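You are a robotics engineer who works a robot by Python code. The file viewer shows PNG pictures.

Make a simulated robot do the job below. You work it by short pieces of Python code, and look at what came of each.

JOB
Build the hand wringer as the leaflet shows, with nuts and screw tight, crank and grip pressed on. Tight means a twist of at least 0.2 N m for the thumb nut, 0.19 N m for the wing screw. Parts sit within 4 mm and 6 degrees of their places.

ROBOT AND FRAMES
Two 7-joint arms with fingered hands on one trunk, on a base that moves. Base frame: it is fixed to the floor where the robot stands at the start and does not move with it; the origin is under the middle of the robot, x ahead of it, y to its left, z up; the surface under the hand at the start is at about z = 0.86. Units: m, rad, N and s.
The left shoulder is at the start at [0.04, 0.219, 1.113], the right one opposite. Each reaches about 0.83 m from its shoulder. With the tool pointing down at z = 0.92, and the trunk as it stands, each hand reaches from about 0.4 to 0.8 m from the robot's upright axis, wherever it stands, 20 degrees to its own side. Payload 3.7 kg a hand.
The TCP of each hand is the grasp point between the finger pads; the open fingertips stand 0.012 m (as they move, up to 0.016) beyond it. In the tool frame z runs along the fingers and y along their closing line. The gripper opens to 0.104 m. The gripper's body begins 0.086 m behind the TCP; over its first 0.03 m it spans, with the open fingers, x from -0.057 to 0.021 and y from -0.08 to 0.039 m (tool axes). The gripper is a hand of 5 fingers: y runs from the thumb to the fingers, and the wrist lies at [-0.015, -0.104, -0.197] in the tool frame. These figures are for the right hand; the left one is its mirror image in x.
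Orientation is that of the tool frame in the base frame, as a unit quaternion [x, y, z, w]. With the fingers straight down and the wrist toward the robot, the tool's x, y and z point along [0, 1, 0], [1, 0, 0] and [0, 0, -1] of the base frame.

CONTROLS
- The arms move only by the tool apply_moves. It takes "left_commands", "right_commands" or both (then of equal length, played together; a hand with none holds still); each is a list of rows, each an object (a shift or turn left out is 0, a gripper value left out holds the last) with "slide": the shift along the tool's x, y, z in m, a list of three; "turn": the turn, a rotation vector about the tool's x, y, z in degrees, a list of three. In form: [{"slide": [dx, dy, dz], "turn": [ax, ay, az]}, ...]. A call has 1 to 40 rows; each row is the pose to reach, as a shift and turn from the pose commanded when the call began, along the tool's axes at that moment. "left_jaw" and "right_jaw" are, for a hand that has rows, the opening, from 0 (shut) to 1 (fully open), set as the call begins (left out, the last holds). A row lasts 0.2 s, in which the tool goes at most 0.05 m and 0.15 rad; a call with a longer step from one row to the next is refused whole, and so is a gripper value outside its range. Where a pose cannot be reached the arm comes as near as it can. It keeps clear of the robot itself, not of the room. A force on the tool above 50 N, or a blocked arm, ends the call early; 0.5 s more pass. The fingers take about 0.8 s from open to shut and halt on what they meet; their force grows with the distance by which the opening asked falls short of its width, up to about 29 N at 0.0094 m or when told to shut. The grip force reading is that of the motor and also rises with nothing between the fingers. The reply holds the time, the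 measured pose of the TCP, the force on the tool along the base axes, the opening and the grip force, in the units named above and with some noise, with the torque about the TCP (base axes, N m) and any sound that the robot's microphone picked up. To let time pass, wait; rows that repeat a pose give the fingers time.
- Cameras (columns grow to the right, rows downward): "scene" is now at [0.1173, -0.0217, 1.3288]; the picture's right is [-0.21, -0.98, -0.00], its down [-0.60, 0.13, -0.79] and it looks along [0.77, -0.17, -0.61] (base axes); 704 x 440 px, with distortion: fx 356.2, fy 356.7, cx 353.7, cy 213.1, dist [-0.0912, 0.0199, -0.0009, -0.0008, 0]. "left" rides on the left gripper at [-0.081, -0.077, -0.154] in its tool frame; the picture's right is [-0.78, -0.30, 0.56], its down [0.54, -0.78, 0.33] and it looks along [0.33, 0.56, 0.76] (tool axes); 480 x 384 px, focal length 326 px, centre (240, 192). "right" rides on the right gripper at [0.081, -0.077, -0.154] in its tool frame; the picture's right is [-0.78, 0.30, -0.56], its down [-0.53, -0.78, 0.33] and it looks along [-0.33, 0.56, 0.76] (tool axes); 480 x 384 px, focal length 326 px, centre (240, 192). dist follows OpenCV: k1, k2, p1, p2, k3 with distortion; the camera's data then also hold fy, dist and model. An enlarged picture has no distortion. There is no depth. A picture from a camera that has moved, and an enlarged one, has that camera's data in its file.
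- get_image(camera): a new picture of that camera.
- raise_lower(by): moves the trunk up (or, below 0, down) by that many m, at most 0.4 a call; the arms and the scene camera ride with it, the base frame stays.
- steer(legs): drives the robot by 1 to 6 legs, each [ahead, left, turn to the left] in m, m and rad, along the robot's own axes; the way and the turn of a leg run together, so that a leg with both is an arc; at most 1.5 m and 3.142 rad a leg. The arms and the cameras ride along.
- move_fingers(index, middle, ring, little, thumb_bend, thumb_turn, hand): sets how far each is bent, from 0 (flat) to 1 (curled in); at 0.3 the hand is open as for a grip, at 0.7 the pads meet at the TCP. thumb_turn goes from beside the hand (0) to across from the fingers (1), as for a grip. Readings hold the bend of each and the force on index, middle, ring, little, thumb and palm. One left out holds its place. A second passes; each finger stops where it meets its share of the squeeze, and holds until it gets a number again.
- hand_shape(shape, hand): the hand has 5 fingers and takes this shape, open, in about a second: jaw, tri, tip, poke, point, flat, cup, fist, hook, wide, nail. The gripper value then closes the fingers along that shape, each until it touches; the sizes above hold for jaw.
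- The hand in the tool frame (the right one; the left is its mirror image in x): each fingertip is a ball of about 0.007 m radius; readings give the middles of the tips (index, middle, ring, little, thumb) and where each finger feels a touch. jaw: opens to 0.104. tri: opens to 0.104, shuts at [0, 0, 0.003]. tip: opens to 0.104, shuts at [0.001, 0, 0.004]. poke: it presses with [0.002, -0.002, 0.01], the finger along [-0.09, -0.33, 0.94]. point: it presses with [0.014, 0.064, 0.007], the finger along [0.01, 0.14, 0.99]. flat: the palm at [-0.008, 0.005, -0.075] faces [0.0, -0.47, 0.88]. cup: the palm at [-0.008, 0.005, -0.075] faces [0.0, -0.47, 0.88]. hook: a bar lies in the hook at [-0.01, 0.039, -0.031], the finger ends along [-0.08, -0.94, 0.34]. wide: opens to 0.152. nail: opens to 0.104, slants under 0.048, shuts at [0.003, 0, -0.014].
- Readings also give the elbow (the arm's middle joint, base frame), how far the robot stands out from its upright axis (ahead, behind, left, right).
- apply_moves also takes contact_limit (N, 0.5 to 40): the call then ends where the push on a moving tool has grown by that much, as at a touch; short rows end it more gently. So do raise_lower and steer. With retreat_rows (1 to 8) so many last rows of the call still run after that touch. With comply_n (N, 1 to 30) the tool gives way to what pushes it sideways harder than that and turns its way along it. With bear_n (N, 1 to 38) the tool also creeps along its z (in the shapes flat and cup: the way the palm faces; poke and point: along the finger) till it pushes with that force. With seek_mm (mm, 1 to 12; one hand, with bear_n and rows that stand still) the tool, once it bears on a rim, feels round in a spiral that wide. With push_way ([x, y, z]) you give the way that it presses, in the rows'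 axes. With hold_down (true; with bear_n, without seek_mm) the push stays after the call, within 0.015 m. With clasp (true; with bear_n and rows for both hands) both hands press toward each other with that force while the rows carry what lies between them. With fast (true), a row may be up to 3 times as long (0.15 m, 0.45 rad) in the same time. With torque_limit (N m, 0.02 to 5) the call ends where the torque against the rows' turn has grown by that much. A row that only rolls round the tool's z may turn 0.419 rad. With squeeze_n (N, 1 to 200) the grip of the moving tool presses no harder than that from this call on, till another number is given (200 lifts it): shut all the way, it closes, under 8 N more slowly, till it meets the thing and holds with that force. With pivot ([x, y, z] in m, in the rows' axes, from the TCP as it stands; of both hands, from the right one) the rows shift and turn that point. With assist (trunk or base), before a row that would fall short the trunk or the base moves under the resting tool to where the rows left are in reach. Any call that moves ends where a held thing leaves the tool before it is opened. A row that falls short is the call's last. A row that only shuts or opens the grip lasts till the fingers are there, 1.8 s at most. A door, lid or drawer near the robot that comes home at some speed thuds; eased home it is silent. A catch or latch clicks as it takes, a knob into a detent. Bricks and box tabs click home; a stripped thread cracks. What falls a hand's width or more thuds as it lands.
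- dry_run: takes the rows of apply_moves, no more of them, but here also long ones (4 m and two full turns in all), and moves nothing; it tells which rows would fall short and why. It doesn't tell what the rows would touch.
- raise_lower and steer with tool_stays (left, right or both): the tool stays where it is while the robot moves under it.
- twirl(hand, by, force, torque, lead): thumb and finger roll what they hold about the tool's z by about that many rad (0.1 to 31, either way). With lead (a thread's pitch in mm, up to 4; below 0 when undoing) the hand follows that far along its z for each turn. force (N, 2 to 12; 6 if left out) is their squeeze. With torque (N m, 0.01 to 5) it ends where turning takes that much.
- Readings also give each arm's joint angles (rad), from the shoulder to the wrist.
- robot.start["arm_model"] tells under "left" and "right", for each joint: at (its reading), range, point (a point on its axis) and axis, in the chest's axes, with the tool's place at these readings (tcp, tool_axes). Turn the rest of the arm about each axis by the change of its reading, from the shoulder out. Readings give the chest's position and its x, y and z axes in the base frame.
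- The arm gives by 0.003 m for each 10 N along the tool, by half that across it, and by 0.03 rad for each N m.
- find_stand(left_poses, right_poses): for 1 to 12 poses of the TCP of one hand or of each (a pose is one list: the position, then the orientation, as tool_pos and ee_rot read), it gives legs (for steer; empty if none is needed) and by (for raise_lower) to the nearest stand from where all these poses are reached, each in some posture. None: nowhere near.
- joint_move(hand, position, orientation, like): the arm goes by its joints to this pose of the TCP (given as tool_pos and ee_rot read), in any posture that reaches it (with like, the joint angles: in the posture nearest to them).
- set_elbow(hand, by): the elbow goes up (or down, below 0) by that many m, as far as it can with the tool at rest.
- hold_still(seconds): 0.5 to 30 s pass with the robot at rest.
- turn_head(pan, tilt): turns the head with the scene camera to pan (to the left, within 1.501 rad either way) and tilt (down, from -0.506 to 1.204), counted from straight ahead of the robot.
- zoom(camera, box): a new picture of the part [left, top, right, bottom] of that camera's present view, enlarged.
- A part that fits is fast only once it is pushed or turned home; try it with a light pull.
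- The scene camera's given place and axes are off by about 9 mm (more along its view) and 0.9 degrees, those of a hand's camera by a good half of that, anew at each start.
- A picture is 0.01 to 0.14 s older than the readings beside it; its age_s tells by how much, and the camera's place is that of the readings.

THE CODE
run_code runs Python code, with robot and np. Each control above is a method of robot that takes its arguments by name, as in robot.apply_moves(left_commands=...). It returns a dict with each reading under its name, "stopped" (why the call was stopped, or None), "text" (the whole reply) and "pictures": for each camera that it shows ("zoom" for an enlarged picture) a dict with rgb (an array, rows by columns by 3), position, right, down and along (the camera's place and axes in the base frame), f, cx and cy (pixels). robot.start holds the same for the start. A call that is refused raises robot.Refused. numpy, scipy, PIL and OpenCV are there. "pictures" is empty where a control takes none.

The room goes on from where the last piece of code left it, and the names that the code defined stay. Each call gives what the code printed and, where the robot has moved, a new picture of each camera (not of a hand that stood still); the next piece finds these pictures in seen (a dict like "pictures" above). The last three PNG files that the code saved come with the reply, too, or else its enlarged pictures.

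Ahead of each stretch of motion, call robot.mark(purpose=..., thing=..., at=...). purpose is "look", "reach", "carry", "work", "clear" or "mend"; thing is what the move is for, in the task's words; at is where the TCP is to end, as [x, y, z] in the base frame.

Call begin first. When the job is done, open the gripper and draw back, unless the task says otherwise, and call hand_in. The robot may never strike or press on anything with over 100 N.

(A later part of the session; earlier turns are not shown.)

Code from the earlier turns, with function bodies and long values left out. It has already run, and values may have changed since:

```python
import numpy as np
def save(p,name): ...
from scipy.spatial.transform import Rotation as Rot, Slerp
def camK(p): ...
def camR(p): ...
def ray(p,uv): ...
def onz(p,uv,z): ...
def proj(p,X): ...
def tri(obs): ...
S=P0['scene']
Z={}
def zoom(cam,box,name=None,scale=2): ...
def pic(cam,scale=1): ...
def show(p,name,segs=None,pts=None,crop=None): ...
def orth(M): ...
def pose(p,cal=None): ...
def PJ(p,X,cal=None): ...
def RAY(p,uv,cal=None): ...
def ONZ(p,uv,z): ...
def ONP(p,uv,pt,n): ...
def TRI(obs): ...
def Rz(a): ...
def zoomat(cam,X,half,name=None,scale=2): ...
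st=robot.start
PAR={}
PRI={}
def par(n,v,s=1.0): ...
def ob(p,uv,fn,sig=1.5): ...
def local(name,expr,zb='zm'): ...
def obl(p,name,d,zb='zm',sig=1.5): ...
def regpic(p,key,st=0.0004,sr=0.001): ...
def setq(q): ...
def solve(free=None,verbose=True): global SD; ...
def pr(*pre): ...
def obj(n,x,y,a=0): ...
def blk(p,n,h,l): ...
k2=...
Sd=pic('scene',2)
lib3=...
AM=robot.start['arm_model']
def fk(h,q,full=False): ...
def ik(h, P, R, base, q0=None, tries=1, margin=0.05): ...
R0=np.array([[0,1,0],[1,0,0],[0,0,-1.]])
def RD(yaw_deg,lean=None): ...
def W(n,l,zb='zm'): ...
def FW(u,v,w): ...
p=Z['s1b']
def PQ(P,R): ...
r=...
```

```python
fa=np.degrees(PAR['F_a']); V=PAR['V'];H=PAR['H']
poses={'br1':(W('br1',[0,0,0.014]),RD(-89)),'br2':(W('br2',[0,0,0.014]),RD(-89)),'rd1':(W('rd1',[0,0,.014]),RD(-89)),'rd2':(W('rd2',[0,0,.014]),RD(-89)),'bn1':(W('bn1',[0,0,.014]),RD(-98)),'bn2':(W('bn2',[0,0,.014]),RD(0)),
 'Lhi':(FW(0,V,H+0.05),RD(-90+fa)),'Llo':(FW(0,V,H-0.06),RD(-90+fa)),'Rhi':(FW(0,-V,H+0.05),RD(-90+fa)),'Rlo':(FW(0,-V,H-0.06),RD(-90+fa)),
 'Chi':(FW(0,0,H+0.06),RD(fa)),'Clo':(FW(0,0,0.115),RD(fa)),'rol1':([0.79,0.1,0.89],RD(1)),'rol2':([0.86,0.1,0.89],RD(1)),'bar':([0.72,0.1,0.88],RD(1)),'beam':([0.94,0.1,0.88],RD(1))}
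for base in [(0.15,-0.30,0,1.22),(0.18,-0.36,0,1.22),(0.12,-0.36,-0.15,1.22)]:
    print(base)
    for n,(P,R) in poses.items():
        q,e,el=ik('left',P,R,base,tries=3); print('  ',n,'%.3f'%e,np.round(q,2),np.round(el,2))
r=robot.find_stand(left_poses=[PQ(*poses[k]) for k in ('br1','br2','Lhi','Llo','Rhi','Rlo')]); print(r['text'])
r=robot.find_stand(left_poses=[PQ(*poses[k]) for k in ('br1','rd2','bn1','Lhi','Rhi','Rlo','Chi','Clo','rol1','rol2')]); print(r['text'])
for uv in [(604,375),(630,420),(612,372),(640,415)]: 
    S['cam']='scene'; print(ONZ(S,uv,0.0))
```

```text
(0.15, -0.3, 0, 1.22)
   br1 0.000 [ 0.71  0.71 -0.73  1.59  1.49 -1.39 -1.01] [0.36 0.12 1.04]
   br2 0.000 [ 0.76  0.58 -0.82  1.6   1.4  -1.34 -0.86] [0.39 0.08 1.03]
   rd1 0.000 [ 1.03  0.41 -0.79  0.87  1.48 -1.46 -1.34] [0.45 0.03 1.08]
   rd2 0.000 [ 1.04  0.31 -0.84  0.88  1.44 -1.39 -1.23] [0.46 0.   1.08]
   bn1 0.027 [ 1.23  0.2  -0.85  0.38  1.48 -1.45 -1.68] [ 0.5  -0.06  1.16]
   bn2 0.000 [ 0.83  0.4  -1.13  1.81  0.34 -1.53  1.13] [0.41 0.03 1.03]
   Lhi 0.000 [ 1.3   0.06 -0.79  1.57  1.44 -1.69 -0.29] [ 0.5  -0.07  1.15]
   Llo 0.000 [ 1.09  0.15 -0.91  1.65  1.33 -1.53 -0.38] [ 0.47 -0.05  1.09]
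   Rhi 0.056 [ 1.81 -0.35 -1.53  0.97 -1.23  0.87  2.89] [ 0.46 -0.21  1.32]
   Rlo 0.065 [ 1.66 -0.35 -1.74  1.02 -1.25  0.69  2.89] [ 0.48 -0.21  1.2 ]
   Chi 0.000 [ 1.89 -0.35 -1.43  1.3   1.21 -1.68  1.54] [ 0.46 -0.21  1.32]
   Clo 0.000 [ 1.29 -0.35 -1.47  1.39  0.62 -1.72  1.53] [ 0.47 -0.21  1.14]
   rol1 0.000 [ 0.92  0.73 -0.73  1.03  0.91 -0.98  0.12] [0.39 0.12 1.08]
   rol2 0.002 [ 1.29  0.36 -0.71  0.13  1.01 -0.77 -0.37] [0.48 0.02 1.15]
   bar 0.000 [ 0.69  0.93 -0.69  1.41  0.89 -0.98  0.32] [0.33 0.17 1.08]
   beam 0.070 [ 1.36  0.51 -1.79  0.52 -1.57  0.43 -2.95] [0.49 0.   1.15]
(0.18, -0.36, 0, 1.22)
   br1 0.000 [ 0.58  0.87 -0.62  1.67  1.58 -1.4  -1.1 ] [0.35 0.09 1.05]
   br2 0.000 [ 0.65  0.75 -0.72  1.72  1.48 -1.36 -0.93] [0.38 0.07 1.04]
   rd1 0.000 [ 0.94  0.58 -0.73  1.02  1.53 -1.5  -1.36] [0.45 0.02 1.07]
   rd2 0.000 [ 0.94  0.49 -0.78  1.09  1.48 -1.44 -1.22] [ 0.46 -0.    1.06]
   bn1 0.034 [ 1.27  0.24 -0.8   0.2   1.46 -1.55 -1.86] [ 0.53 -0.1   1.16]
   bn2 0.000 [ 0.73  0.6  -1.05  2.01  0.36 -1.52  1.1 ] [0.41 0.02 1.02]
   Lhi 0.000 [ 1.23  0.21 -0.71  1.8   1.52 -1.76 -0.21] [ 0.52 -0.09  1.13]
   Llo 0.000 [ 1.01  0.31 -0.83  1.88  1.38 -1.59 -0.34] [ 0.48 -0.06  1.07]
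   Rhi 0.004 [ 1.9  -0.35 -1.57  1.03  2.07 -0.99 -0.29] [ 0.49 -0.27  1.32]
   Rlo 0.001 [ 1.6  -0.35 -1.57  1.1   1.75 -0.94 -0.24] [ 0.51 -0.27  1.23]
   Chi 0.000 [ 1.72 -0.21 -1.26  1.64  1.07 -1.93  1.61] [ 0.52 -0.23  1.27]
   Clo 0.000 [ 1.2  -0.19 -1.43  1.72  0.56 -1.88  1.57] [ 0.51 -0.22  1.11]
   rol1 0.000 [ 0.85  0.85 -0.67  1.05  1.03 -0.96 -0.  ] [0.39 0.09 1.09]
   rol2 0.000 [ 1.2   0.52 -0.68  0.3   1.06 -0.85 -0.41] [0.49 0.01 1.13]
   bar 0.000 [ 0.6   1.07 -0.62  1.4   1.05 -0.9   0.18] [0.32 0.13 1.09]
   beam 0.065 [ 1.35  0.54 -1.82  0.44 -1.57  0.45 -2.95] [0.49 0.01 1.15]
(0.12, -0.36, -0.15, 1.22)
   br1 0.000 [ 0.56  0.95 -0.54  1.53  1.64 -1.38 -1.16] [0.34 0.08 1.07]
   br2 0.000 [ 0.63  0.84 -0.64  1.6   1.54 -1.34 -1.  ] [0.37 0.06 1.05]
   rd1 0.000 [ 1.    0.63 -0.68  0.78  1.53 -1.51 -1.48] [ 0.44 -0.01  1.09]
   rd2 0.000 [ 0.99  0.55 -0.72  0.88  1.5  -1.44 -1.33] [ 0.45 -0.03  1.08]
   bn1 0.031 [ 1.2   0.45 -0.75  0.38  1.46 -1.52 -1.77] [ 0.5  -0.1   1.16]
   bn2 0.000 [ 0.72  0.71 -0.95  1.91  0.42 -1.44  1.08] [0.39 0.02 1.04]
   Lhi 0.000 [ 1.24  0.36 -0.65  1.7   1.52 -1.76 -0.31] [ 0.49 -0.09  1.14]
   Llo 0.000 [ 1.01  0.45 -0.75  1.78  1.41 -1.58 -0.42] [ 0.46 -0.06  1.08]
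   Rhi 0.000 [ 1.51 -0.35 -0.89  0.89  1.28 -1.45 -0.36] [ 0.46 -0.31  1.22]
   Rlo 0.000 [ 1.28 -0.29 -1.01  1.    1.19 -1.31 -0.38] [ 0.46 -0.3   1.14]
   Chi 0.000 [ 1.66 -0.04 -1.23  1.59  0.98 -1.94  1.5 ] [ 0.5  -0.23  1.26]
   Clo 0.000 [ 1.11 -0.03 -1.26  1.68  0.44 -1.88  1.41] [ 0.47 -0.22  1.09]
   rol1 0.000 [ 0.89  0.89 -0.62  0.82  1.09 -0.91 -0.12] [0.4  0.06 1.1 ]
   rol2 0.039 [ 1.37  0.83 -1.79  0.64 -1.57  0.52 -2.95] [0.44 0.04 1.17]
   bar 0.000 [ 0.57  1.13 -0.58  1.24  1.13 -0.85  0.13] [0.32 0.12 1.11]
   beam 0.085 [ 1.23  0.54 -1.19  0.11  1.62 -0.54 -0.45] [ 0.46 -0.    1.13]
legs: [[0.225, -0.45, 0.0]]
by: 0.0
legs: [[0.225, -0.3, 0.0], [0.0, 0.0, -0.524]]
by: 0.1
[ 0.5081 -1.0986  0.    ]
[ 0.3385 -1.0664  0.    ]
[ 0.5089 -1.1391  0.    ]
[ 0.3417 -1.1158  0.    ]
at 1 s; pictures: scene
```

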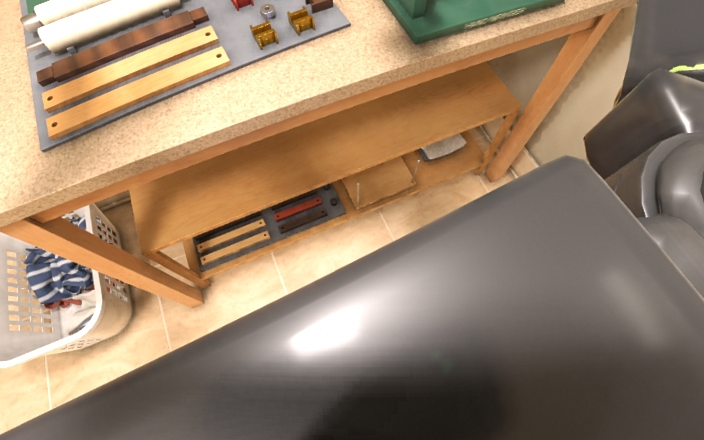

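```python
for base in [(0.17,-0.45,0,1.19),(0.15,-0.42,-0.1,1.19),(0.17,-0.48,0.0,1.19)]:
    print(base)
    for n in ('br1','br2','rd1','rd2','bn2','Lhi','Llo','Rhi','Rlo','Chi','Clo'):
        P,R=poses[n]; q,e,el=ik('left',P,R,base,q0=[1.0,0.4,-0.8,1.5,1.4,-1.4,-0.5]); print('  ',n,'%.3f'%e,np.round(q,2),np.round(el,2))
lib4=r'''
ST={}; CMD={}
def upd(r):
    for k,v in r.items():
        if k not in('pictures','text'): ST[k]=v
    return r
def cur(h): return np.array(ST[h+'_tool_pos'],float),Rot.from_quat(ST[h+'_ee_rot']).as_matrix()
def base():
    b=ST['robot x, y, heading']; c=ST['chest position']; return (c[0],c[1],b[2],c[2])
def sync(h): CMD[h]=cur(h)
def path(h,wps,step=0.045,rstep=0.14,n=None,smooth=True):
    """wps: list of (P,R or None). A flowing path through them, as absolute poses."""
    P,R=CMD[h]; Ps=[P];Rs=[R]
    for p,r in wps: Ps.append(np.array(p,float)); Rs.append(Rs[-1] if r is None else r)
    Ps=np.array(Ps); RR=Rot.from_matrix(np.array(Rs))
    c=[0.]
    for i in range(len(wps)):
        c.append(c[-1]+max(np.linalg.norm(Ps[i+1]-Ps[i])/step,(RR[i+1]*RR[i].inv()).magnitude()/rstep,1e-6))
    N=n or max(1,int(np.ceil(c[-1]))); ts=np.linspace(0,c[-1],N+1)[1:]; sl=Slerp(c,RR)
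    out=[(np.array([np.interp(t,c,Ps[:,k]) for k in range(3)]),sl(min(t,c[-1])).as_matrix()) for t in ts]
    if smooth and N>2:
        Q=np.array([P]+[o[0] for o in out]); Q2=Q.copy(); Q2[1:-1]=0.25*Q[:-2]+0.5*Q[1:-1]+0.25*Q[2:]
        out=[(Q2[i+1],out[i][1]) for i in range(N)]
    return out
def rows(h,poses):
    P,R=CMD[h]
    return [dict(slide=[float(x) for x in R.T@(p-P)],turn=[float(x) for x in np.degrees(Rot.from_matrix(R.T@r).as_rotvec())]) for p,r in poses]
def brief(r,hs=('left','right')):
    print('t',r.get('clock'),'stopped:',r.get('stopped'))
    for h in hs:
        P,R=cur(h); s='%s P %s F %s M %s w %.4f g %.1f ff %s q %s'%(h,P,r[h+'_contact_force'],r[h+'_moment'],r[h+'_width'],r[h+'_gripper_force'],r[h+'_finger forces'],np.round(r[h+'_joint angles'],2))
        if h in CMD: s+='\n   err mm %s deg %s elbow %s'%(np.round((P-CMD[h][0])*1000,1),np.round(np.degrees(Rot.from_matrix(R@CMD[h][1].T).as_rotvec()),2),r[h+'_elbow'])
        print(s)
    for l in r['text'].split('\n'):
        k=l.split(':')[0]
        if k not in robot.start and l.strip(): print('  *',l)
def run(h,poses,jaw=None,quiet=False,**kw):
    a={h+'_commands':rows(h,poses)}
    if jaw is not None: a[h+'_jaw']=float(jaw)
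    r=upd(robot.apply_moves(**a,**kw))
    CMD[h]=poses[-1]
    if not quiet: brief(r,(h,))
    if r['stopped'] or any(k in kw for k in('bear_n','comply_n','seek_mm')): sync(h)
    return r
def go(h,wps,jaw=None,step=0.045,rstep=0.14,hold=0,**kw):
    ps=path(h,wps,step,rstep); ps+= [ps[-1]]*hold
    return run(h,ps,jaw,**kw)
def dry(h,wps,step=0.045):
    print(robot.dry_run(**{h+'_commands':rows(h,path(h,wps,step))})['text'])
def mark(p,t,at): robot.mark(purpose=p,thing=t,at=[float(x) for x in at])
def tips(h):
    P,R=cur(h); return P+np.array(ST[h+'_fingertips'])@R.T
'''
open('lib4.py','w').write(lib4); exec(lib4)
upd(robot.start); CMD['left']=(np.array([0.5902,0.1471,1.1642]),R0.copy()); CMD['right']=(np.array([0.4215,-0.25,1.1451]),R0.copy())
for P,R in [([0.10,-0.40,0.62],RD(0)),([0.10,-0.38,0.55],RD(45)),([0.1,-0.36,0.55],RD(90))]:
    print(ik('right',P,R,(0,0,0,1.113),tries=1), ik('right',P,R,(0,0,0,1.113),q0=[0,0.3,0,1,0,0.5,0]))
dry('right',[([0.25,-0.36,0.95],None),([0.10,-0.40,0.62],RD(0))])
```

```text
(0.17, -0.45, 0, 1.19)
   br1 0.000 [ 0.65  1.   -0.58  1.5   1.74 -1.5  -1.3 ] [0.33 0.03 1.06]
   br2 0.000 [ 0.67  0.91 -0.64  1.63  1.65 -1.45 -1.11] [0.35 0.01 1.04]
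   rd1 0.000 [ 1.07  0.64 -0.73  0.76  1.57 -1.63 -1.58] [ 0.45 -0.05  1.08]
   rd2 0.000 [ 1.02  0.59 -0.75  0.95  1.56 -1.56 -1.39] [ 0.45 -0.06  1.06]
   bn2 0.000 [ 0.59  0.77 -0.74  2.06  0.5  -1.46  0.86] [ 0.35 -0.02  1.  ]
   Lhi 0.000 [ 1.3   0.46 -0.65  1.81  1.75 -1.79 -0.31] [ 0.49 -0.1   1.13]
   Llo 0.000 [ 1.05  0.55 -0.73  1.92  1.6  -1.63 -0.44] [ 0.46 -0.08  1.07]
   Rhi 0.000 [ 1.48 -0.25 -0.91  1.32  1.39 -1.56 -0.17] [ 0.51 -0.32  1.18]
   Rlo 0.000 [ 1.23 -0.18 -1.04  1.44  1.25 -1.45 -0.21] [ 0.5 -0.3  1.1]
   Chi 0.000 [ 1.77  0.06 -1.2   1.87  1.21 -1.96  1.58] [ 0.52 -0.23  1.26]
   Clo 0.000 [ 1.22  0.07 -1.34  2.01  0.65 -1.96  1.54] [ 0.51 -0.23  1.09]
(0.15, -0.42, -0.1, 1.19)
   br1 0.000 [ 0.56  1.08 -0.53  1.57  1.76 -1.42 -1.24] [0.34 0.06 1.07]
   br2 0.000 [ 0.62  0.97 -0.6   1.67  1.66 -1.38 -1.05] [0.36 0.04 1.05]
   rd1 0.000 [ 1.    0.73 -0.68  0.87  1.59 -1.6  -1.49] [ 0.44 -0.03  1.07]
   rd2 0.000 [ 0.98  0.66 -0.71  1.01  1.56 -1.53 -1.32] [ 0.45 -0.04  1.06]
   bn2 0.000 [ 0.58  0.79 -0.72  2.06  0.48 -1.5   0.93] [ 0.37 -0.    1.  ]
   Lhi 0.000 [ 1.3   0.49 -0.65  1.8   1.71 -1.77 -0.27] [ 0.5  -0.09  1.13]
   Llo 0.000 [ 1.04  0.58 -0.72  1.92  1.57 -1.61 -0.4 ] [ 0.47 -0.07  1.07]
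   Rhi 0.000 [ 1.5  -0.22 -0.9   1.22  1.36 -1.55 -0.19] [ 0.51 -0.32  1.18]
   Rlo 0.000 [ 1.26 -0.16 -1.02  1.35  1.23 -1.42 -0.22] [ 0.5  -0.3   1.11]
   Chi 0.000 [ 1.77  0.08 -1.23  1.79  1.18 -1.95  1.59] [ 0.52 -0.23  1.26]
   Clo 0.000 [ 1.23  0.09 -1.31  1.94  0.63 -1.96  1.54] [ 0.51 -0.23  1.09]
(0.17, -0.48, 0.0, 1.19)
   br1 0.000 [ 0.65  1.03 -0.56  1.43  1.76 -1.54 -1.38] [0.33 0.01 1.06]
   br2 0.000 [ 0.66  0.95 -0.61  1.58  1.69 -1.47 -1.19] [ 0.34 -0.01  1.05]
   rd1 0.000 [ 1.12  0.64 -0.73  0.63  1.56 -1.67 -1.68] [ 0.45 -0.08  1.09]
   rd2 0.000 [ 1.04  0.61 -0.74  0.88  1.57 -1.59 -1.46] [ 0.45 -0.09  1.07]
   bn2 0.000 [ 0.56  0.85 -0.69  2.05  0.56 -1.4   0.82] [ 0.34 -0.03  1.01]
   Lhi 0.000 [ 1.29  0.54 -0.62  1.82  1.79 -1.81 -0.35] [ 0.48 -0.11  1.13]
   Llo 0.000 [ 1.02  0.63 -0.69  1.94  1.65 -1.64 -0.5 ] [ 0.44 -0.08  1.07]
   Rhi 0.000 [ 1.45 -0.16 -0.89  1.42  1.42 -1.59 -0.15] [ 0.52 -0.33  1.17]
   Rlo 0.000 [ 1.21 -0.1  -1.02  1.54  1.27 -1.47 -0.2 ] [ 0.51 -0.31  1.09]
   Chi 0.000 [ 1.76  0.16 -1.19  1.95  1.24 -1.96  1.58] [ 0.52 -0.23  1.26]
   Clo 0.000 [ 1.21  0.17 -1.32  2.1   0.66 -1.96  1.52] [ 0.51 -0.23  1.09]
(array([ 1.3323,  2.0366, -2.5156,  2.0827, -2.8123,  0.103 , -2.2777]), np.float64(0.06770110757973641), array([-0.0945, -0.507 ,  1.1291])) (array([-1.0856,  0.1742,  0.5915,  2.0222,  1.1696, -0.6116, -0.818 ]), np.float64(1.4949756203770003e-05), array([-0.229 , -0.2844,  0.9539]))
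(array([-0.88  ,  1.2229, -0.4451,  1.6563, -2.8123, -0.2776, -2.952 ]), np.float64(0.0021483732637072673), array([-0.0404, -0.5136,  1.0259])) (array([-0.9504,  1.1605, -0.32  ,  1.6599,  0.0623,  0.2614,  0.3966]), np.float64(1.6707555563711715e-05), array([-0.0589, -0.5067,  1.0215]))
(array([-1.1019,  1.7548, -0.353 ,  1.9352, -2.8123, -0.2503, -2.952 ]), np.float64(0.10515277801858895), array([ 0.0917, -0.5314,  1.1206])) (array([-0.2489,  1.325 , -1.0178,  1.6276, -0.7234,  0.4797,  0.7385]), np.float64(4.831200384031275e-05), array([ 0.0248, -0.5219,  1.0206]))
right hand would fall short: row 5, 6, 7, 8, 9, 10, 11, 12, 13, 14, 15 (row 5: joint 4 at its end (1 is at the shoulder); short by 0.033 m and 0.0 rad; another posture of the arm reaches the last pose; with assist the robot looks for a place from which the rows are in reach)
right fingertips at the last pose, as now bent (base frame): [[0.157, -0.395, 0.618], [0.158, -0.412, 0.617], [0.158, -0.429, 0.621], [0.156, -0.444, 0.64], [0.04, -0.4, 0.619]]
at 1 s; pictures: scene
```

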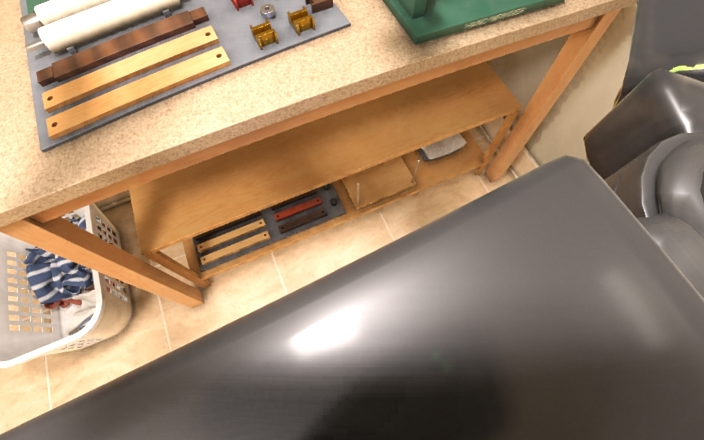

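```python
for q in ([-0.7,0.2,0,1.2,0,0,0],[-0.8,0.2,0,1.5,0,-0.6,0],[-0.8,0.2,0,1.5,0,0.6,0],[-0.8,0.25,0,1.5,-1.5,0.0,-1.5],[-0.8,0.25,0,1.5,-1.5,0.6,-1.5],[-0.8,0.25,0,1.5,-1.5,0.6,0],[-0.8,0.25,0,1.4,-1.57,0.0,0.0],[-0.8,0.25,0,1.4,0,0.6,-1.57],[-0.8,0.25,0,1.4,0,0.6,1.57]):
    T,Rt,pts,_=fk('right',q,True); o=np.array([0,0,1.113])
    print(q,'tcp',T+o,'elb',pts[3]+o,'wr',pts[5]+o,'y',np.round(Rt[:,1],2),'z',np.round(Rt[:,2],2),'cam',np.round(T+o+Rt@[0.081,-0.077,-0.154],2))
```

```text
[-0.7, 0.2, 0, 1.2, 0, 0, 0] tcp [ 0.0529 -0.3144  0.3878] elb [-0.1469 -0.2815  0.8629] wr [-0.0218 -0.3066  0.5985] y [ 0.98  0.1  -0.15] z [-0.13 -0.17 -0.98] cam [-0.01 -0.22  0.54]
[-0.8, 0.2, 0, 1.5, 0, -0.6, 0] tcp [-0.009 -0.308  0.424] elb [-0.171  -0.2815  0.8825] wr [ 0.0034 -0.2898  0.6467] y [ 0.85  0.05 -0.52] z [-0.5  -0.19 -0.84] cam [-0.01 -0.2   0.58]
[-0.8, 0.2, 0, 1.5, 0, 0.6, 0] tcp [ 0.2033 -0.2591  0.5509] elb [-0.171  -0.2815  0.8825] wr [ 0.0034 -0.2898  0.6467] y [0.78 0.2  0.6 ] z [ 0.61 -0.02 -0.79] cam [ 0.04 -0.19  0.62]
[-0.8, 0.25, 0, 1.5, -1.5, 0.0, -1.5] tcp [ 0.1769 -0.3222  0.5055] elb [-0.1685 -0.297   0.885 ] wr [ 0.0063 -0.3072  0.6495] y [-0.22 -0.1  -0.97] z [ 0.97  0.05 -0.22] cam [ 0.05 -0.4   0.62]
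[-0.8, 0.25, 0, 1.5, -1.5, 0.6, -1.5] tcp [ 0.1425 -0.1963  0.5109] elb [-0.1685 -0.297   0.885 ] wr [ 0.0063 -0.3072  0.6495] y [-0.35  0.23 -0.91] z [ 0.84  0.5  -0.19] cam [ 0.07 -0.36  0.58]
[-0.8, 0.25, 0, 1.5, -1.5, 0.6, 0] tcp [ 0.1139 -0.2197  0.4739] elb [-0.1685 -0.297   0.885 ] wr [ 0.0063 -0.3072  0.6495] y [-0.09  0.98 -0.16] z [ 0.65 -0.06 -0.76] cam [-0.04 -0.3   0.55]
[-0.8, 0.25, 0, 1.4, -1.57, 0.0, 0.0] tcp [ 0.1024 -0.3616  0.4511] elb [-0.1685 -0.297   0.885 ] wr [-0.0175 -0.3143  0.634 ] y [ 0.2   0.75 -0.63] z [ 0.56 -0.62 -0.55] cam [-0.06 -0.34  0.54]
[-0.8, 0.25, 0, 1.4, 0, 0.6, -1.57] tcp [ 0.1872 -0.3293  0.5449] elb [-0.1685 -0.297   0.885 ] wr [-0.0175 -0.3144  0.6339] y [ 0.41  0.84 -0.36] z [ 0.84 -0.5  -0.19] cam [-0.   -0.33  0.53]
[-0.8, 0.25, 0, 1.4, 0, 0.6, 1.57] tcp [ 0.1849 -0.2541  0.5601] elb [-0.1685 -0.297   0.885 ] wr [-0.0175 -0.3144  0.6339] y [ 0.7  -0.71 -0.08] z [ 0.63  0.66 -0.4 ] cam [ 0.06 -0.28  0.7 ]
at 1 s; pictures: none, as the robot has not moved
```

```python
q0=np.array(ST['right_joint angles']); o=np.array([0.002,0,1.1124])
for qp in (np.array([-0.8,0.22,0,1.3,-1.57,0.3,-1.0]),np.array([-0.8,0.22,0,1.6,-1.57,0.6,-1.2]),np.array([-1.0,0.25,0,2.0,-1.2,0.9,-1.6])):
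  print(qp)
  for t in np.linspace(0,1,9):
    T,Rt,pts,_=fk('right',q0+(qp-q0)*t,True); print('  ',np.round(T+o,2),np.round(pts[5]+o,2),np.round(pts[3]+o,2))
```

```text
[-0.8   0.22  0.    1.3  -1.57  0.3  -1.  ]
   [ 0.42 -0.25  1.15] [ 0.31 -0.26  1.35] [ 0.24 -0.46  1.14]
   [ 0.45 -0.18  1.08] [ 0.38 -0.27  1.27] [ 0.26 -0.44  1.07]
   [ 0.48 -0.13  1.01] [ 0.43 -0.27  1.18] [ 0.25 -0.42  1.  ]
   [ 0.49 -0.1   0.94] [ 0.46 -0.28  1.06] [ 0.22 -0.4   0.93]
   [ 0.5  -0.09  0.85] [ 0.44 -0.29  0.93] [ 0.17 -0.38  0.87]
   [ 0.48 -0.11  0.74] [ 0.38 -0.3   0.81] [ 0.09 -0.36  0.83]
   [ 0.41 -0.15  0.62] [ 0.27 -0.31  0.7 ] [ 0.   -0.34  0.82]
   [ 0.28 -0.22  0.5 ] [ 0.13 -0.31  0.63] [-0.09 -0.31  0.84]
   [ 0.08 -0.28  0.43] [-0.04 -0.31  0.62] [-0.17 -0.29  0.88]
[-0.8   0.22  0.    1.6  -1.57  0.6  -1.2 ]
   [ 0.42 -0.25  1.15] [ 0.31 -0.26  1.35] [ 0.24 -0.46  1.14]
   [ 0.44 -0.19  1.08] [ 0.37 -0.26  1.27] [ 0.26 -0.44  1.07]
   [ 0.45 -0.13  1.01] [ 0.42 -0.26  1.18] [ 0.25 -0.42  1.  ]
   [ 0.45 -0.09  0.94] [ 0.43 -0.26  1.08] [ 0.22 -0.4   0.93]
   [ 0.44 -0.07  0.87] [ 0.42 -0.27  0.97] [ 0.17 -0.38  0.87]
   [ 0.42 -0.06  0.8 ] [ 0.37 -0.27  0.86] [ 0.09 -0.36  0.83]
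   [ 0.38 -0.08  0.71] [ 0.28 -0.28  0.76] [ 0.   -0.34  0.82]
   [ 0.3  -0.13  0.61] [ 0.17 -0.29  0.69] [-0.09 -0.31  0.84]
   [ 0.17 -0.18  0.53] [ 0.03 -0.29  0.67] [-0.17 -0.29  0.88]
[-1.    0.25  0.    2.   -1.2   0.9  -1.6 ]
   [ 0.42 -0.25  1.15] [ 0.31 -0.26  1.35] [ 0.24 -0.46  1.14]
   [ 0.42 -0.18  1.06] [ 0.37 -0.25  1.27] [ 0.26 -0.44  1.07]
   [ 0.39 -0.13  0.98] [ 0.4  -0.25  1.17] [ 0.25 -0.43  0.99]
   [ 0.36 -0.08  0.93] [ 0.4  -0.25  1.07] [ 0.21 -0.41  0.92]
   [ 0.32 -0.04  0.9 ] [ 0.37 -0.25  0.97] [ 0.14 -0.39  0.86]
   [ 0.29 -0.03  0.87] [ 0.32 -0.25  0.88] [ 0.06 -0.37  0.83]
   [ 0.26 -0.03  0.83] [ 0.24 -0.25  0.81] [-0.04 -0.34  0.83]
   [ 0.23 -0.06  0.78] [ 0.14 -0.26  0.77] [-0.13 -0.32  0.87]
   [ 0.17 -0.1   0.73] [ 0.03 -0.27  0.75] [-0.21 -0.3   0.93]
at 1 s; pictures: none, as the robot has not moved
```

```python
from scipy.interpolate import CubicSpline
qs=np.array([q0,[0.6,0.95,-0.35,2.3,-1.6,1.6,-2.0],[-0.4,0.7,0.0,2.25,-1.5,1.2,-1.8],[-0.9,0.35,0.15,1.6,-1.5,0.7,-1.5]])
cs=CubicSpline(np.linspace(0,1,len(qs)),qs,bc_type='natural')
T0,Rt0=fk('right',q0); dT=CMD['right'][0]-(T0+o)
wps=[]
for t in np.linspace(0,1,13)[1:]:
    T,Rt,pts,_=fk('right',cs(t),True); wps.append((T+o+dT,Rt)); print('  ',np.round(T+o,2),np.round(pts[5]+o,2),np.round(pts[3]+o,2),np.round(Rt[:,2],2))
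pr_=path('right',wps); print(len(pr_))
print(robot.dry_run(right_commands=rows('right',pr_))['text'])
B=np.array([0.16,-0.46,0.0])
PL=W('br1',[0,0,0.13])-B-np.array([0,0,0.11]); print(PL)
pl_=path('left',[(PL+[0,0,0.1],RD(-89))],n=len(pr_))
print(robot.dry_run(right_commands=rows('right',pr_),left_commands=rows('left',pl_))['text'])
```

```text
[ 0.41 -0.22  1.08] [ 0.33 -0.27  1.29] [ 0.24 -0.47  1.09] [-0.1   0.12 -0.99]
   [ 0.39 -0.2   1.03] [ 0.33 -0.27  1.23] [ 0.22 -0.47  1.05] [-0.22  0.25 -0.94]
   [ 0.36 -0.17  0.98] [ 0.33 -0.28  1.18] [ 0.19 -0.47  1.01] [-0.35  0.37 -0.86]
   [ 0.32 -0.15  0.94] [ 0.32 -0.28  1.12] [ 0.16 -0.47  0.97] [-0.46  0.5  -0.73]
   [ 0.28 -0.12  0.91] [ 0.31 -0.28  1.07] [ 0.12 -0.47  0.93] [-0.55  0.63 -0.55]
   [ 0.26 -0.1   0.89] [ 0.29 -0.29  1.02] [ 0.07 -0.46  0.9 ] [-0.56  0.76 -0.33]
   [ 0.24 -0.1   0.87] [ 0.26 -0.3   0.96] [ 0.02 -0.44  0.89] [-0.47  0.88 -0.1 ]
   [ 0.25 -0.1   0.84] [ 0.24 -0.31  0.91] [-0.04 -0.42  0.88] [-0.26  0.96  0.08]
   [ 0.25 -0.12  0.79] [ 0.2  -0.33  0.85] [-0.08 -0.4   0.88] [0.03 0.98 0.17]
   [ 0.25 -0.17  0.72] [ 0.15 -0.35  0.79] [-0.12 -0.38  0.89] [0.36 0.92 0.15]
   [ 0.21 -0.22  0.63] [ 0.09 -0.37  0.73] [-0.15 -0.36  0.9 ] [0.64 0.77 0.  ]
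   [ 0.13 -0.27  0.54] [ 0.   -0.38  0.69] [-0.18 -0.33  0.91] [ 0.81  0.54 -0.22]
26
every row is in reach
right fingertips at the last pose, as now bent (base frame): [[0.122, -0.264, 0.485], [0.115, -0.249, 0.489], [0.104, -0.237, 0.494], [0.082, -0.235, 0.505], [0.159, -0.275, 0.596]]
[0.4442 0.3342 0.8893]
every row is in reach
left fingertips at the last pose, as now bent (base frame): [[0.438, 0.275, 0.987], [0.455, 0.275, 0.986], [0.472, 0.274, 0.99], [0.487, 0.277, 1.009], [0.441, 0.393, 0.988]]
right fingertips at the last pose, as now bent (base frame): [[0.122, -0.264, 0.485], [0.115, -0.249, 0.489], [0.104, -0.237, 0.494], [0.082, -0.235, 0.505], [0.159, -0.275, 0.596]]
at 1 s; pictures: scene
```

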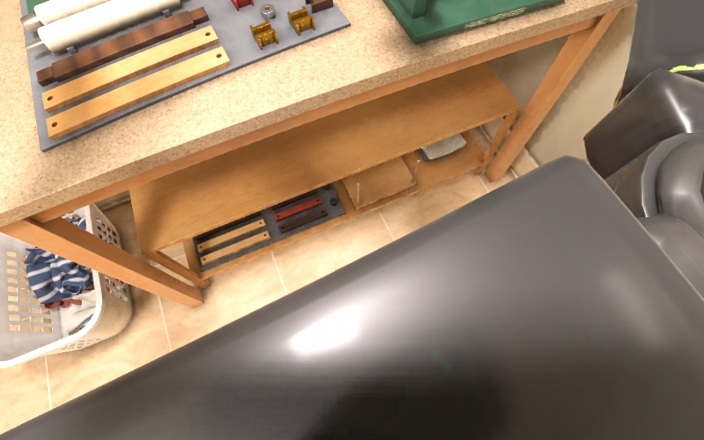

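```python
mark('reach','brass bearing block (right arm to rest)',pl_[-1][0])
r=upd(robot.apply_moves(right_commands=rows('right',pr_),left_commands=rows('left',pl_),left_jaw=0.55))
CMD['right']=pr_[-1];CMD['left']=pl_[-1]; brief(r); print(r['stands out'])
```

```text
t 7.7 stopped: None
left P [0.4422 0.3331 0.9889] F [0.0, -0.2, -0.2] M [-0.01, -0.02, -0.01] w 0.0568 g 0.2 ff [0.0, 0.1, 0.1, 0.0, 0.0, 0.0] q [ 1.07  1.02 -0.57  1.5   1.88 -1.83 -1.04]
   err mm [-2.  -1.1 -0.4] deg [-0.11 -0.23  0.26] elbow [0.1994, 0.4854, 1.0491]
right P [ 0.1341 -0.2658  0.5395] F [0.5, -0.2, 0.2] M [-0.01, -0.01, -0.01] w 0.1035 g 0.1 ff [0.1, 0.0, 0.0, 0.1, 0.1, 0.0] q [-0.77  0.86 -0.51  1.58 -0.14  0.24 -2.4 ]
   err mm [-4.2  1.9 -0.4] deg [-0.03 -0.09 -0.15] elbow [-0.0974, -0.4518, 0.9469]
  * left joints allow a turn about the tool's z of: [1.92, -4.014]
  * right joints allow a turn about the tool's z of: [1.745, -0.873]
[0.504, 0.374, 0.556, 0.529]
at 8 s; pictures: scene, right, left
```

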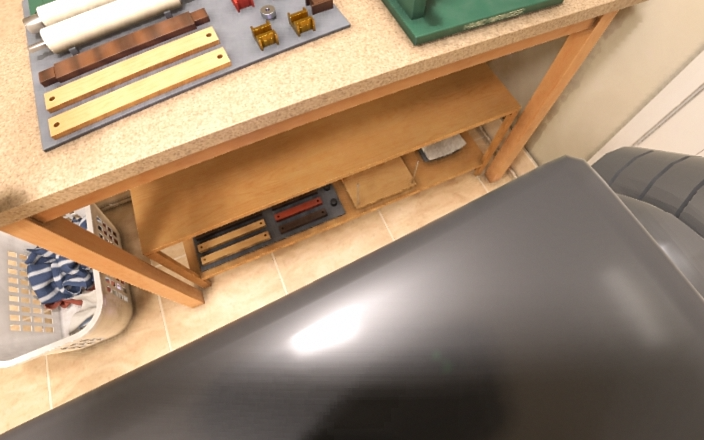

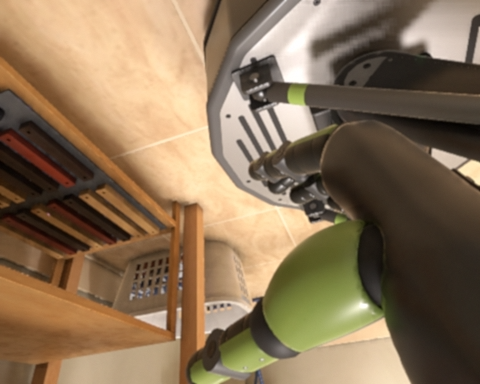

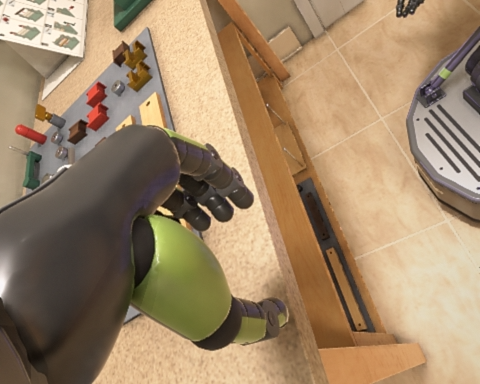

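```python
L1=pic('left',2); regpic(L1,'l1')
for n,uv in dict(wall1=(630,80),wall2=(660,50),wall3=(720,10),legR=(575,160)).items(): print(n,ONZ(L1,uv,0.))
for z in (0.15,0.2,0.25): print('base front',z,ONZ(L1,(816,240),z),ONZ(L1,(850,360),z),ONZ(L1,(880,130),z))
Z['l1a']=zoom('left',[60,20,180,135],'a.png',2.5); regpic(Z['l1a'],'l1')
Z['l1b']=zoom('left',[0,85,110,195],'b.png',2); regpic(Z['l1b'],'l1')
```

```text
wall1 [ 0.2599 -0.9544  0.    ]
wall2 [ 0.1683 -0.9728  0.    ]
wall3 [ 0.0212 -0.9525  0.    ]
legR [ 0.4649 -0.8468  0.    ]
base front 0.15 [ 0.195  -0.1991  0.15  ] [0.2597 0.0034 0.15  ] [ 0.0262 -0.3107  0.15  ]
base front 0.2 [ 0.2032 -0.1684  0.2   ] [0.2647 0.0239 0.2   ] [ 0.0429 -0.2745  0.2   ]
base front 0.25 [ 0.2115 -0.1378  0.25  ] [0.2698 0.0443 0.25  ] [ 0.0597 -0.2383  0.25  ]
at 8 s; pictures: a.png, b.png
```

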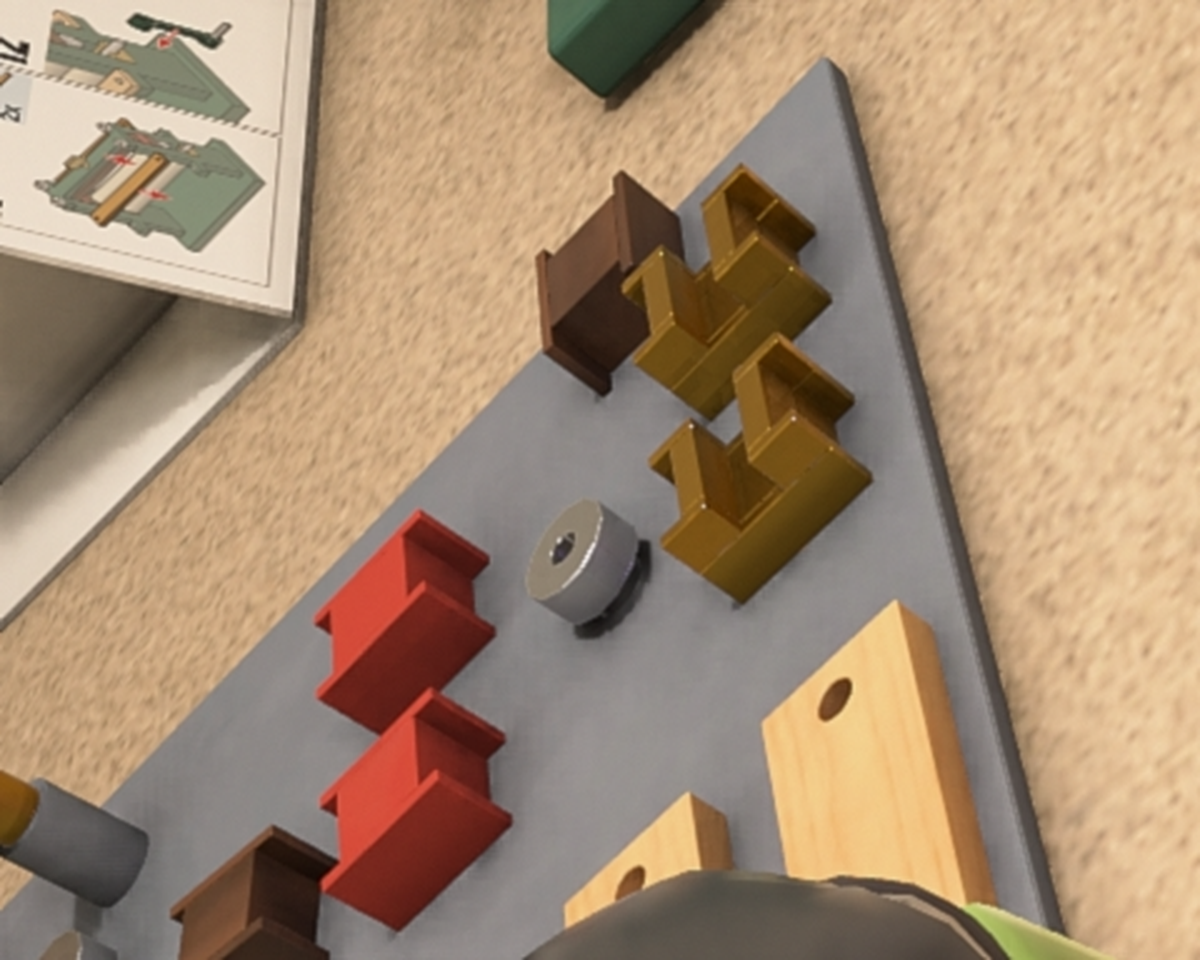

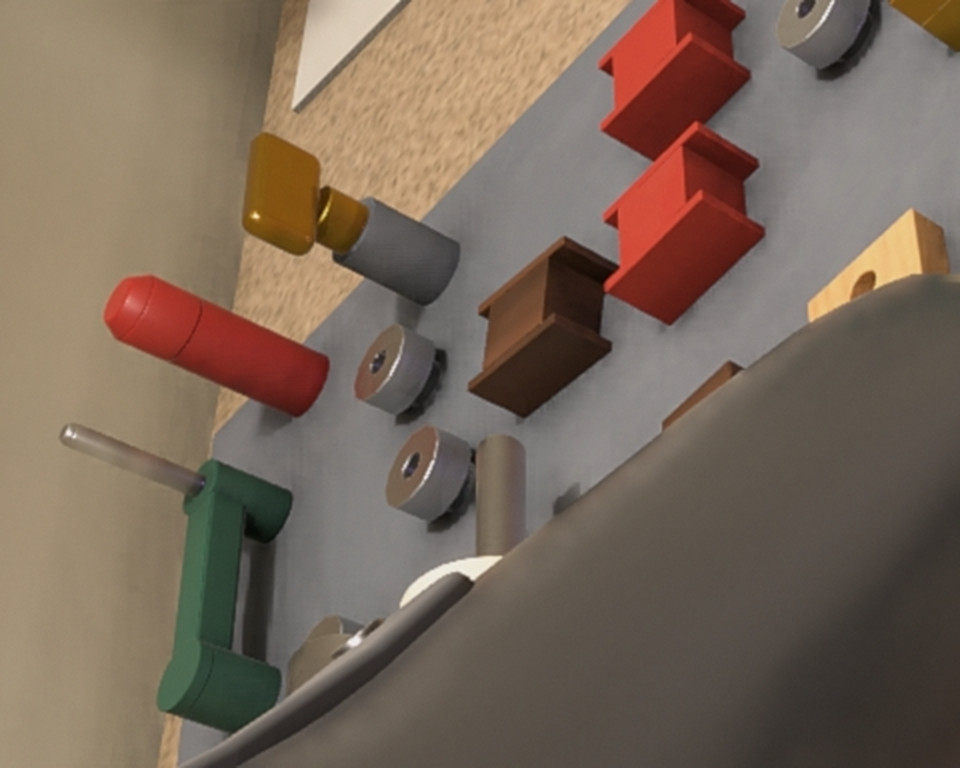

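```python
p=Z['l1a']
kk=['La,Wb,H_','La,Wb,0','-La,Wb,0','-La,Wb,H_','-La,-Wb,H_','-La,-Wb,0','La,-Wb,H_']
def blk2(p,n,h,l): obl(p,n,{k.replace('H_',h):uv for k,uv in zip(kk,l) if uv is not None},sig=2)
blk2(p,'br1','hbr',[(661,543),(737,603),(873,480),(792,416),(778,333),(855,396),(649,462)])
blk2(p,'br2','hbr',[(633,361),(708,420),(832,298),(756,232),(742,163),(817,230),(621,289)])
blk2(p,'rd1','hrd',[(324,889),(397,932),(513,821),(437,772),(431,686),(505,736),(320,800)])
blk2(p,'rd2','hrd',[(316,695),None,(496,632),(424,583),(419,509),(491,560),(314,620)])
obl(p,'nA',{'0,0,hn':(562,548)}); obl(p,'bd1',{'0,-V,dh':(835,699),'dw,-dl,dh':(762,722),'-dw,-dl,dh':(896,599)}); obl(p,'bd2',{'-dw,-dl,dh':(690,793)})
p=Z['l1b']
blk2(p,'bn1','hbn',[(469,387),(524,417),(611,349),(554,315),(564,236),None,(478,310)])
obl(p,'nD',{'0,0,hn':(378,362)});obl(p,'nC',{'0,0,hn':(411,465)})
obj('ck',0.96,-0.13);obj('gp',0.97,-0.25);PRI['gp_a']=(0,0.001)
for n,v in dict(cL=0.07,ch1=0.024,ch2=0.024,ch3=0.06,gh=0.06).items(): par(n,v)
obl(p,'ck',{'0,-cL,ch3':(68,434),'0,-cL,ch2':(200,483),'0,0,ch1':(181,676)},sig=3); obl(p,'gp',{'0,0,gh':(124,308)},sig=3)
obl(Z['s_back'],'ck',{'0,-cL,ch3':(729,120),'0,-cL,ch2':(738,324),'0,0,ch1':(307,383)},sig=2); obl(Z['s_back'],'gp',{'0,0,gh':(1024,135)},sig=2)
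solve(); pr('scene','left','z','F_','V','H','br','c','g','La','Wb','Wi','wa','hb')
mark('clear','right elbow in, away from the side wall',CMD['right'][0])
r=upd(robot.set_elbow(hand='right',by=-0.09)); brief(r,('right',)); print(r['stands out'])
```

```text
rms px 1.484174242485405 n 358
  big s0 F:-U,-V-t,bt [828. 731.] [-7.2  0.3]
  big s0 F:-bu,-bv,bt [929. 800.] [ 6.6 -5.9]
  big s1 bd2:-dw,dl,0 [214. 236.] [-3.5 -0.1]
  big l1 br2:-La,Wb,hbr [756. 232.] [0.9 7. ]
  big l1 rd1:-La,Wb,hrd [437. 772.] [0.3 7.1]
scene0 0.0038±0.0020; scene1 0.0067±0.0013; scene2 -0.0122±0.0015; scene3 -0.0024±0.0012; scene4 -0.0002±0.0017; scene5 0.0281±0.0020; left0 -0.0037±0.0010; left1 0.0018±0.0014; left2 -0.0034±0.0015; left3 0.0043±0.0021; left4 -0.0098±0.0016; left5 -0.0083±0.0020; zt 0.8640±0.0020; zm 0.8687±0.0018; F_x 0.5508±0.0020; F_y -0.5216±0.0028; F_a -0.0724±0.0026; V 0.1400±0.0004; H 0.2309±0.0010; ch 0.0054±0.0006; hb 0.1205±0.0008; La 0.0207±0.0001; Wb 0.0164±0.0001; Wi 0.0130±0.0001; wa 0.0139±0.0002; hbr 0.0212±0.0001; hbn 0.0170±0.0001; br1_x 0.6036±0.0012; br1_y -0.1260±0.0016; br1_a 0.0199±0.0031; br2_x 0.6052±0.0013; br2_y -0.1959±0.0018; br2_a 0.0196±0.0032; ck_x 0.9499±0.0025; ck_y -0.1093±0.0017; ck_a 0.0065±0.0250; gp_x 0.9411±0.0027; gp_y -0.2409±0.0020; gp_a -0.0000±0.0010; cL 0.0797±0.0006; ch1 0.0226±0.0009; ch2 0.0232±0.0008; ch3 0.0630±0.0007; gh 0.0575±0.0009
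t 10.2 stopped: None
right P [ 0.1342 -0.2652  0.5398] F [0.3, 0.5, -0.6] M [0.0, 0.03, 0.0] w 0.1035 g 0.1 ff [0.1, 0.0, 0.0, 0.0, 0.1, 0.0] q [-0.71 -0.09  0.63  1.59 -1.92  1.2  -1.59]
   err mm [-4.1  2.5 -0.1] deg [-0.1  -0.07 -0.1 ] elbow [-0.1555, -0.2025, 0.863]
[0.504, 0.375, 0.557, 0.429]
at 10 s; pictures: scene
```

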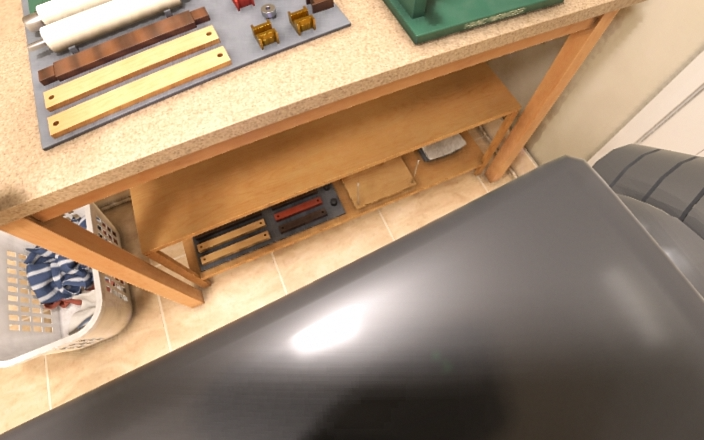

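```python
mark('reach','brass bearing block',W('br1',[0,0,0.22]))
r=upd(robot.turn_head(pan=0.12,tilt=0.82))
r=upd(robot.raise_lower(by=0.11)); brief(r,('left',))
r=upd(robot.steer(legs=[[0.155,-0.44,0.0]])); sync('left'); sync('right'); brief(r); print(r['robot x, y, heading'],r['chest position'],r['chest axes'],r['stands out'])
```

```text
t 13.3 stopped: None
left P [0.4429 0.3338 1.0993] F [-0.4, 0.3, -0.3] M [0.02, -0.04, 0.0] w 0.0568 g 0.0 ff [0.0, 0.0, 0.0, 0.1, 0.0, 0.1] q [ 1.08  1.03 -0.58  1.5   1.88 -1.83 -1.04]
   err mm [ -1.3  -0.4 110. ] deg [-0.11 -0.12  0.15] elbow [0.2004, 0.4846, 1.1556]
t 16.0 stopped: None
left P [ 0.5982 -0.1238  1.1012] F [-0.2, 0.5, -0.2] M [0.04, 0.02, -0.02] w 0.0568 g 0.0 ff [0.0, 0.0, 0.0, 0.0, 0.0, 0.0] q [ 1.09  1.02 -0.58  1.49  1.88 -1.83 -1.04]
   err mm [0. 0. 0.] deg [0. 0. 0.] elbow [0.3597, 0.0318, 1.1571]
right P [ 0.2811 -0.7164  0.6486] F [0.6, -0.4, 0.6] M [0.04, -0.05, 0.03] w 0.1035 g 0.1 ff [0.1, 0.0, 0.1, 0.0, 0.1, 0.0] q [-0.71 -0.09  0.63  1.59 -1.92  1.2  -1.6 ]
   err mm [0. 0. 0.] deg [0. 0. 0.] elbow [-0.0087, -0.6466, 0.9756]
[0.1487, -0.4469, -0.013] [0.1514, -0.4494, 1.2227] [[0.9999, -0.0166, -0.0015], [0.0166, 0.9999, 0.0024], [0.0015, -0.0024, 1.0]] [0.507, 0.298, 0.553, 0.432]
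at 16 s; pictures: scene, right, left
```

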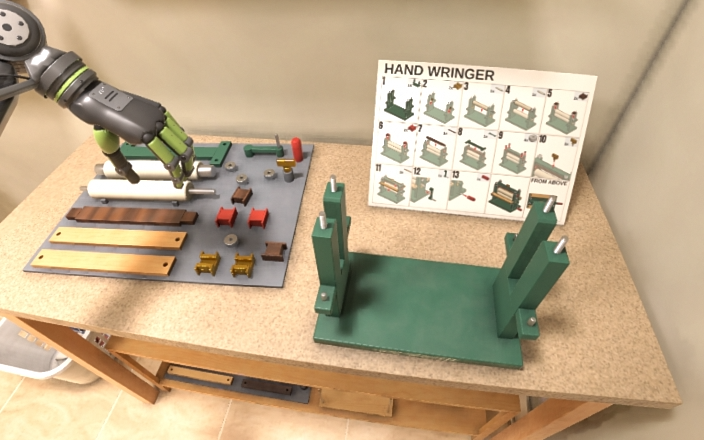

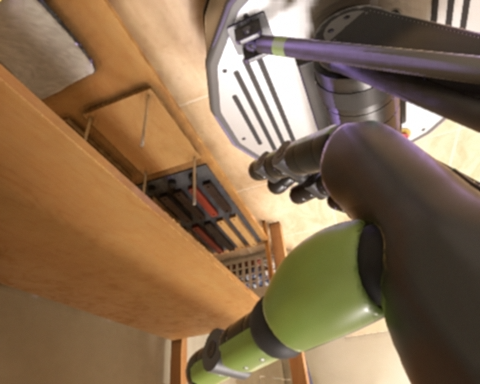

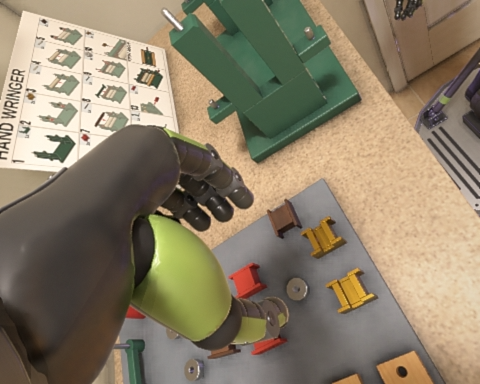

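```python
a=zoom('scene',[372,74,500,168],'a.png',2)
b=zoom('scene',[480,78,598,180],'b.png',2)
c=zoom('scene',[368,160,570,225],'c.png',2)
```

```text
at 16 s; pictures: a.png, b.png, c.png
```

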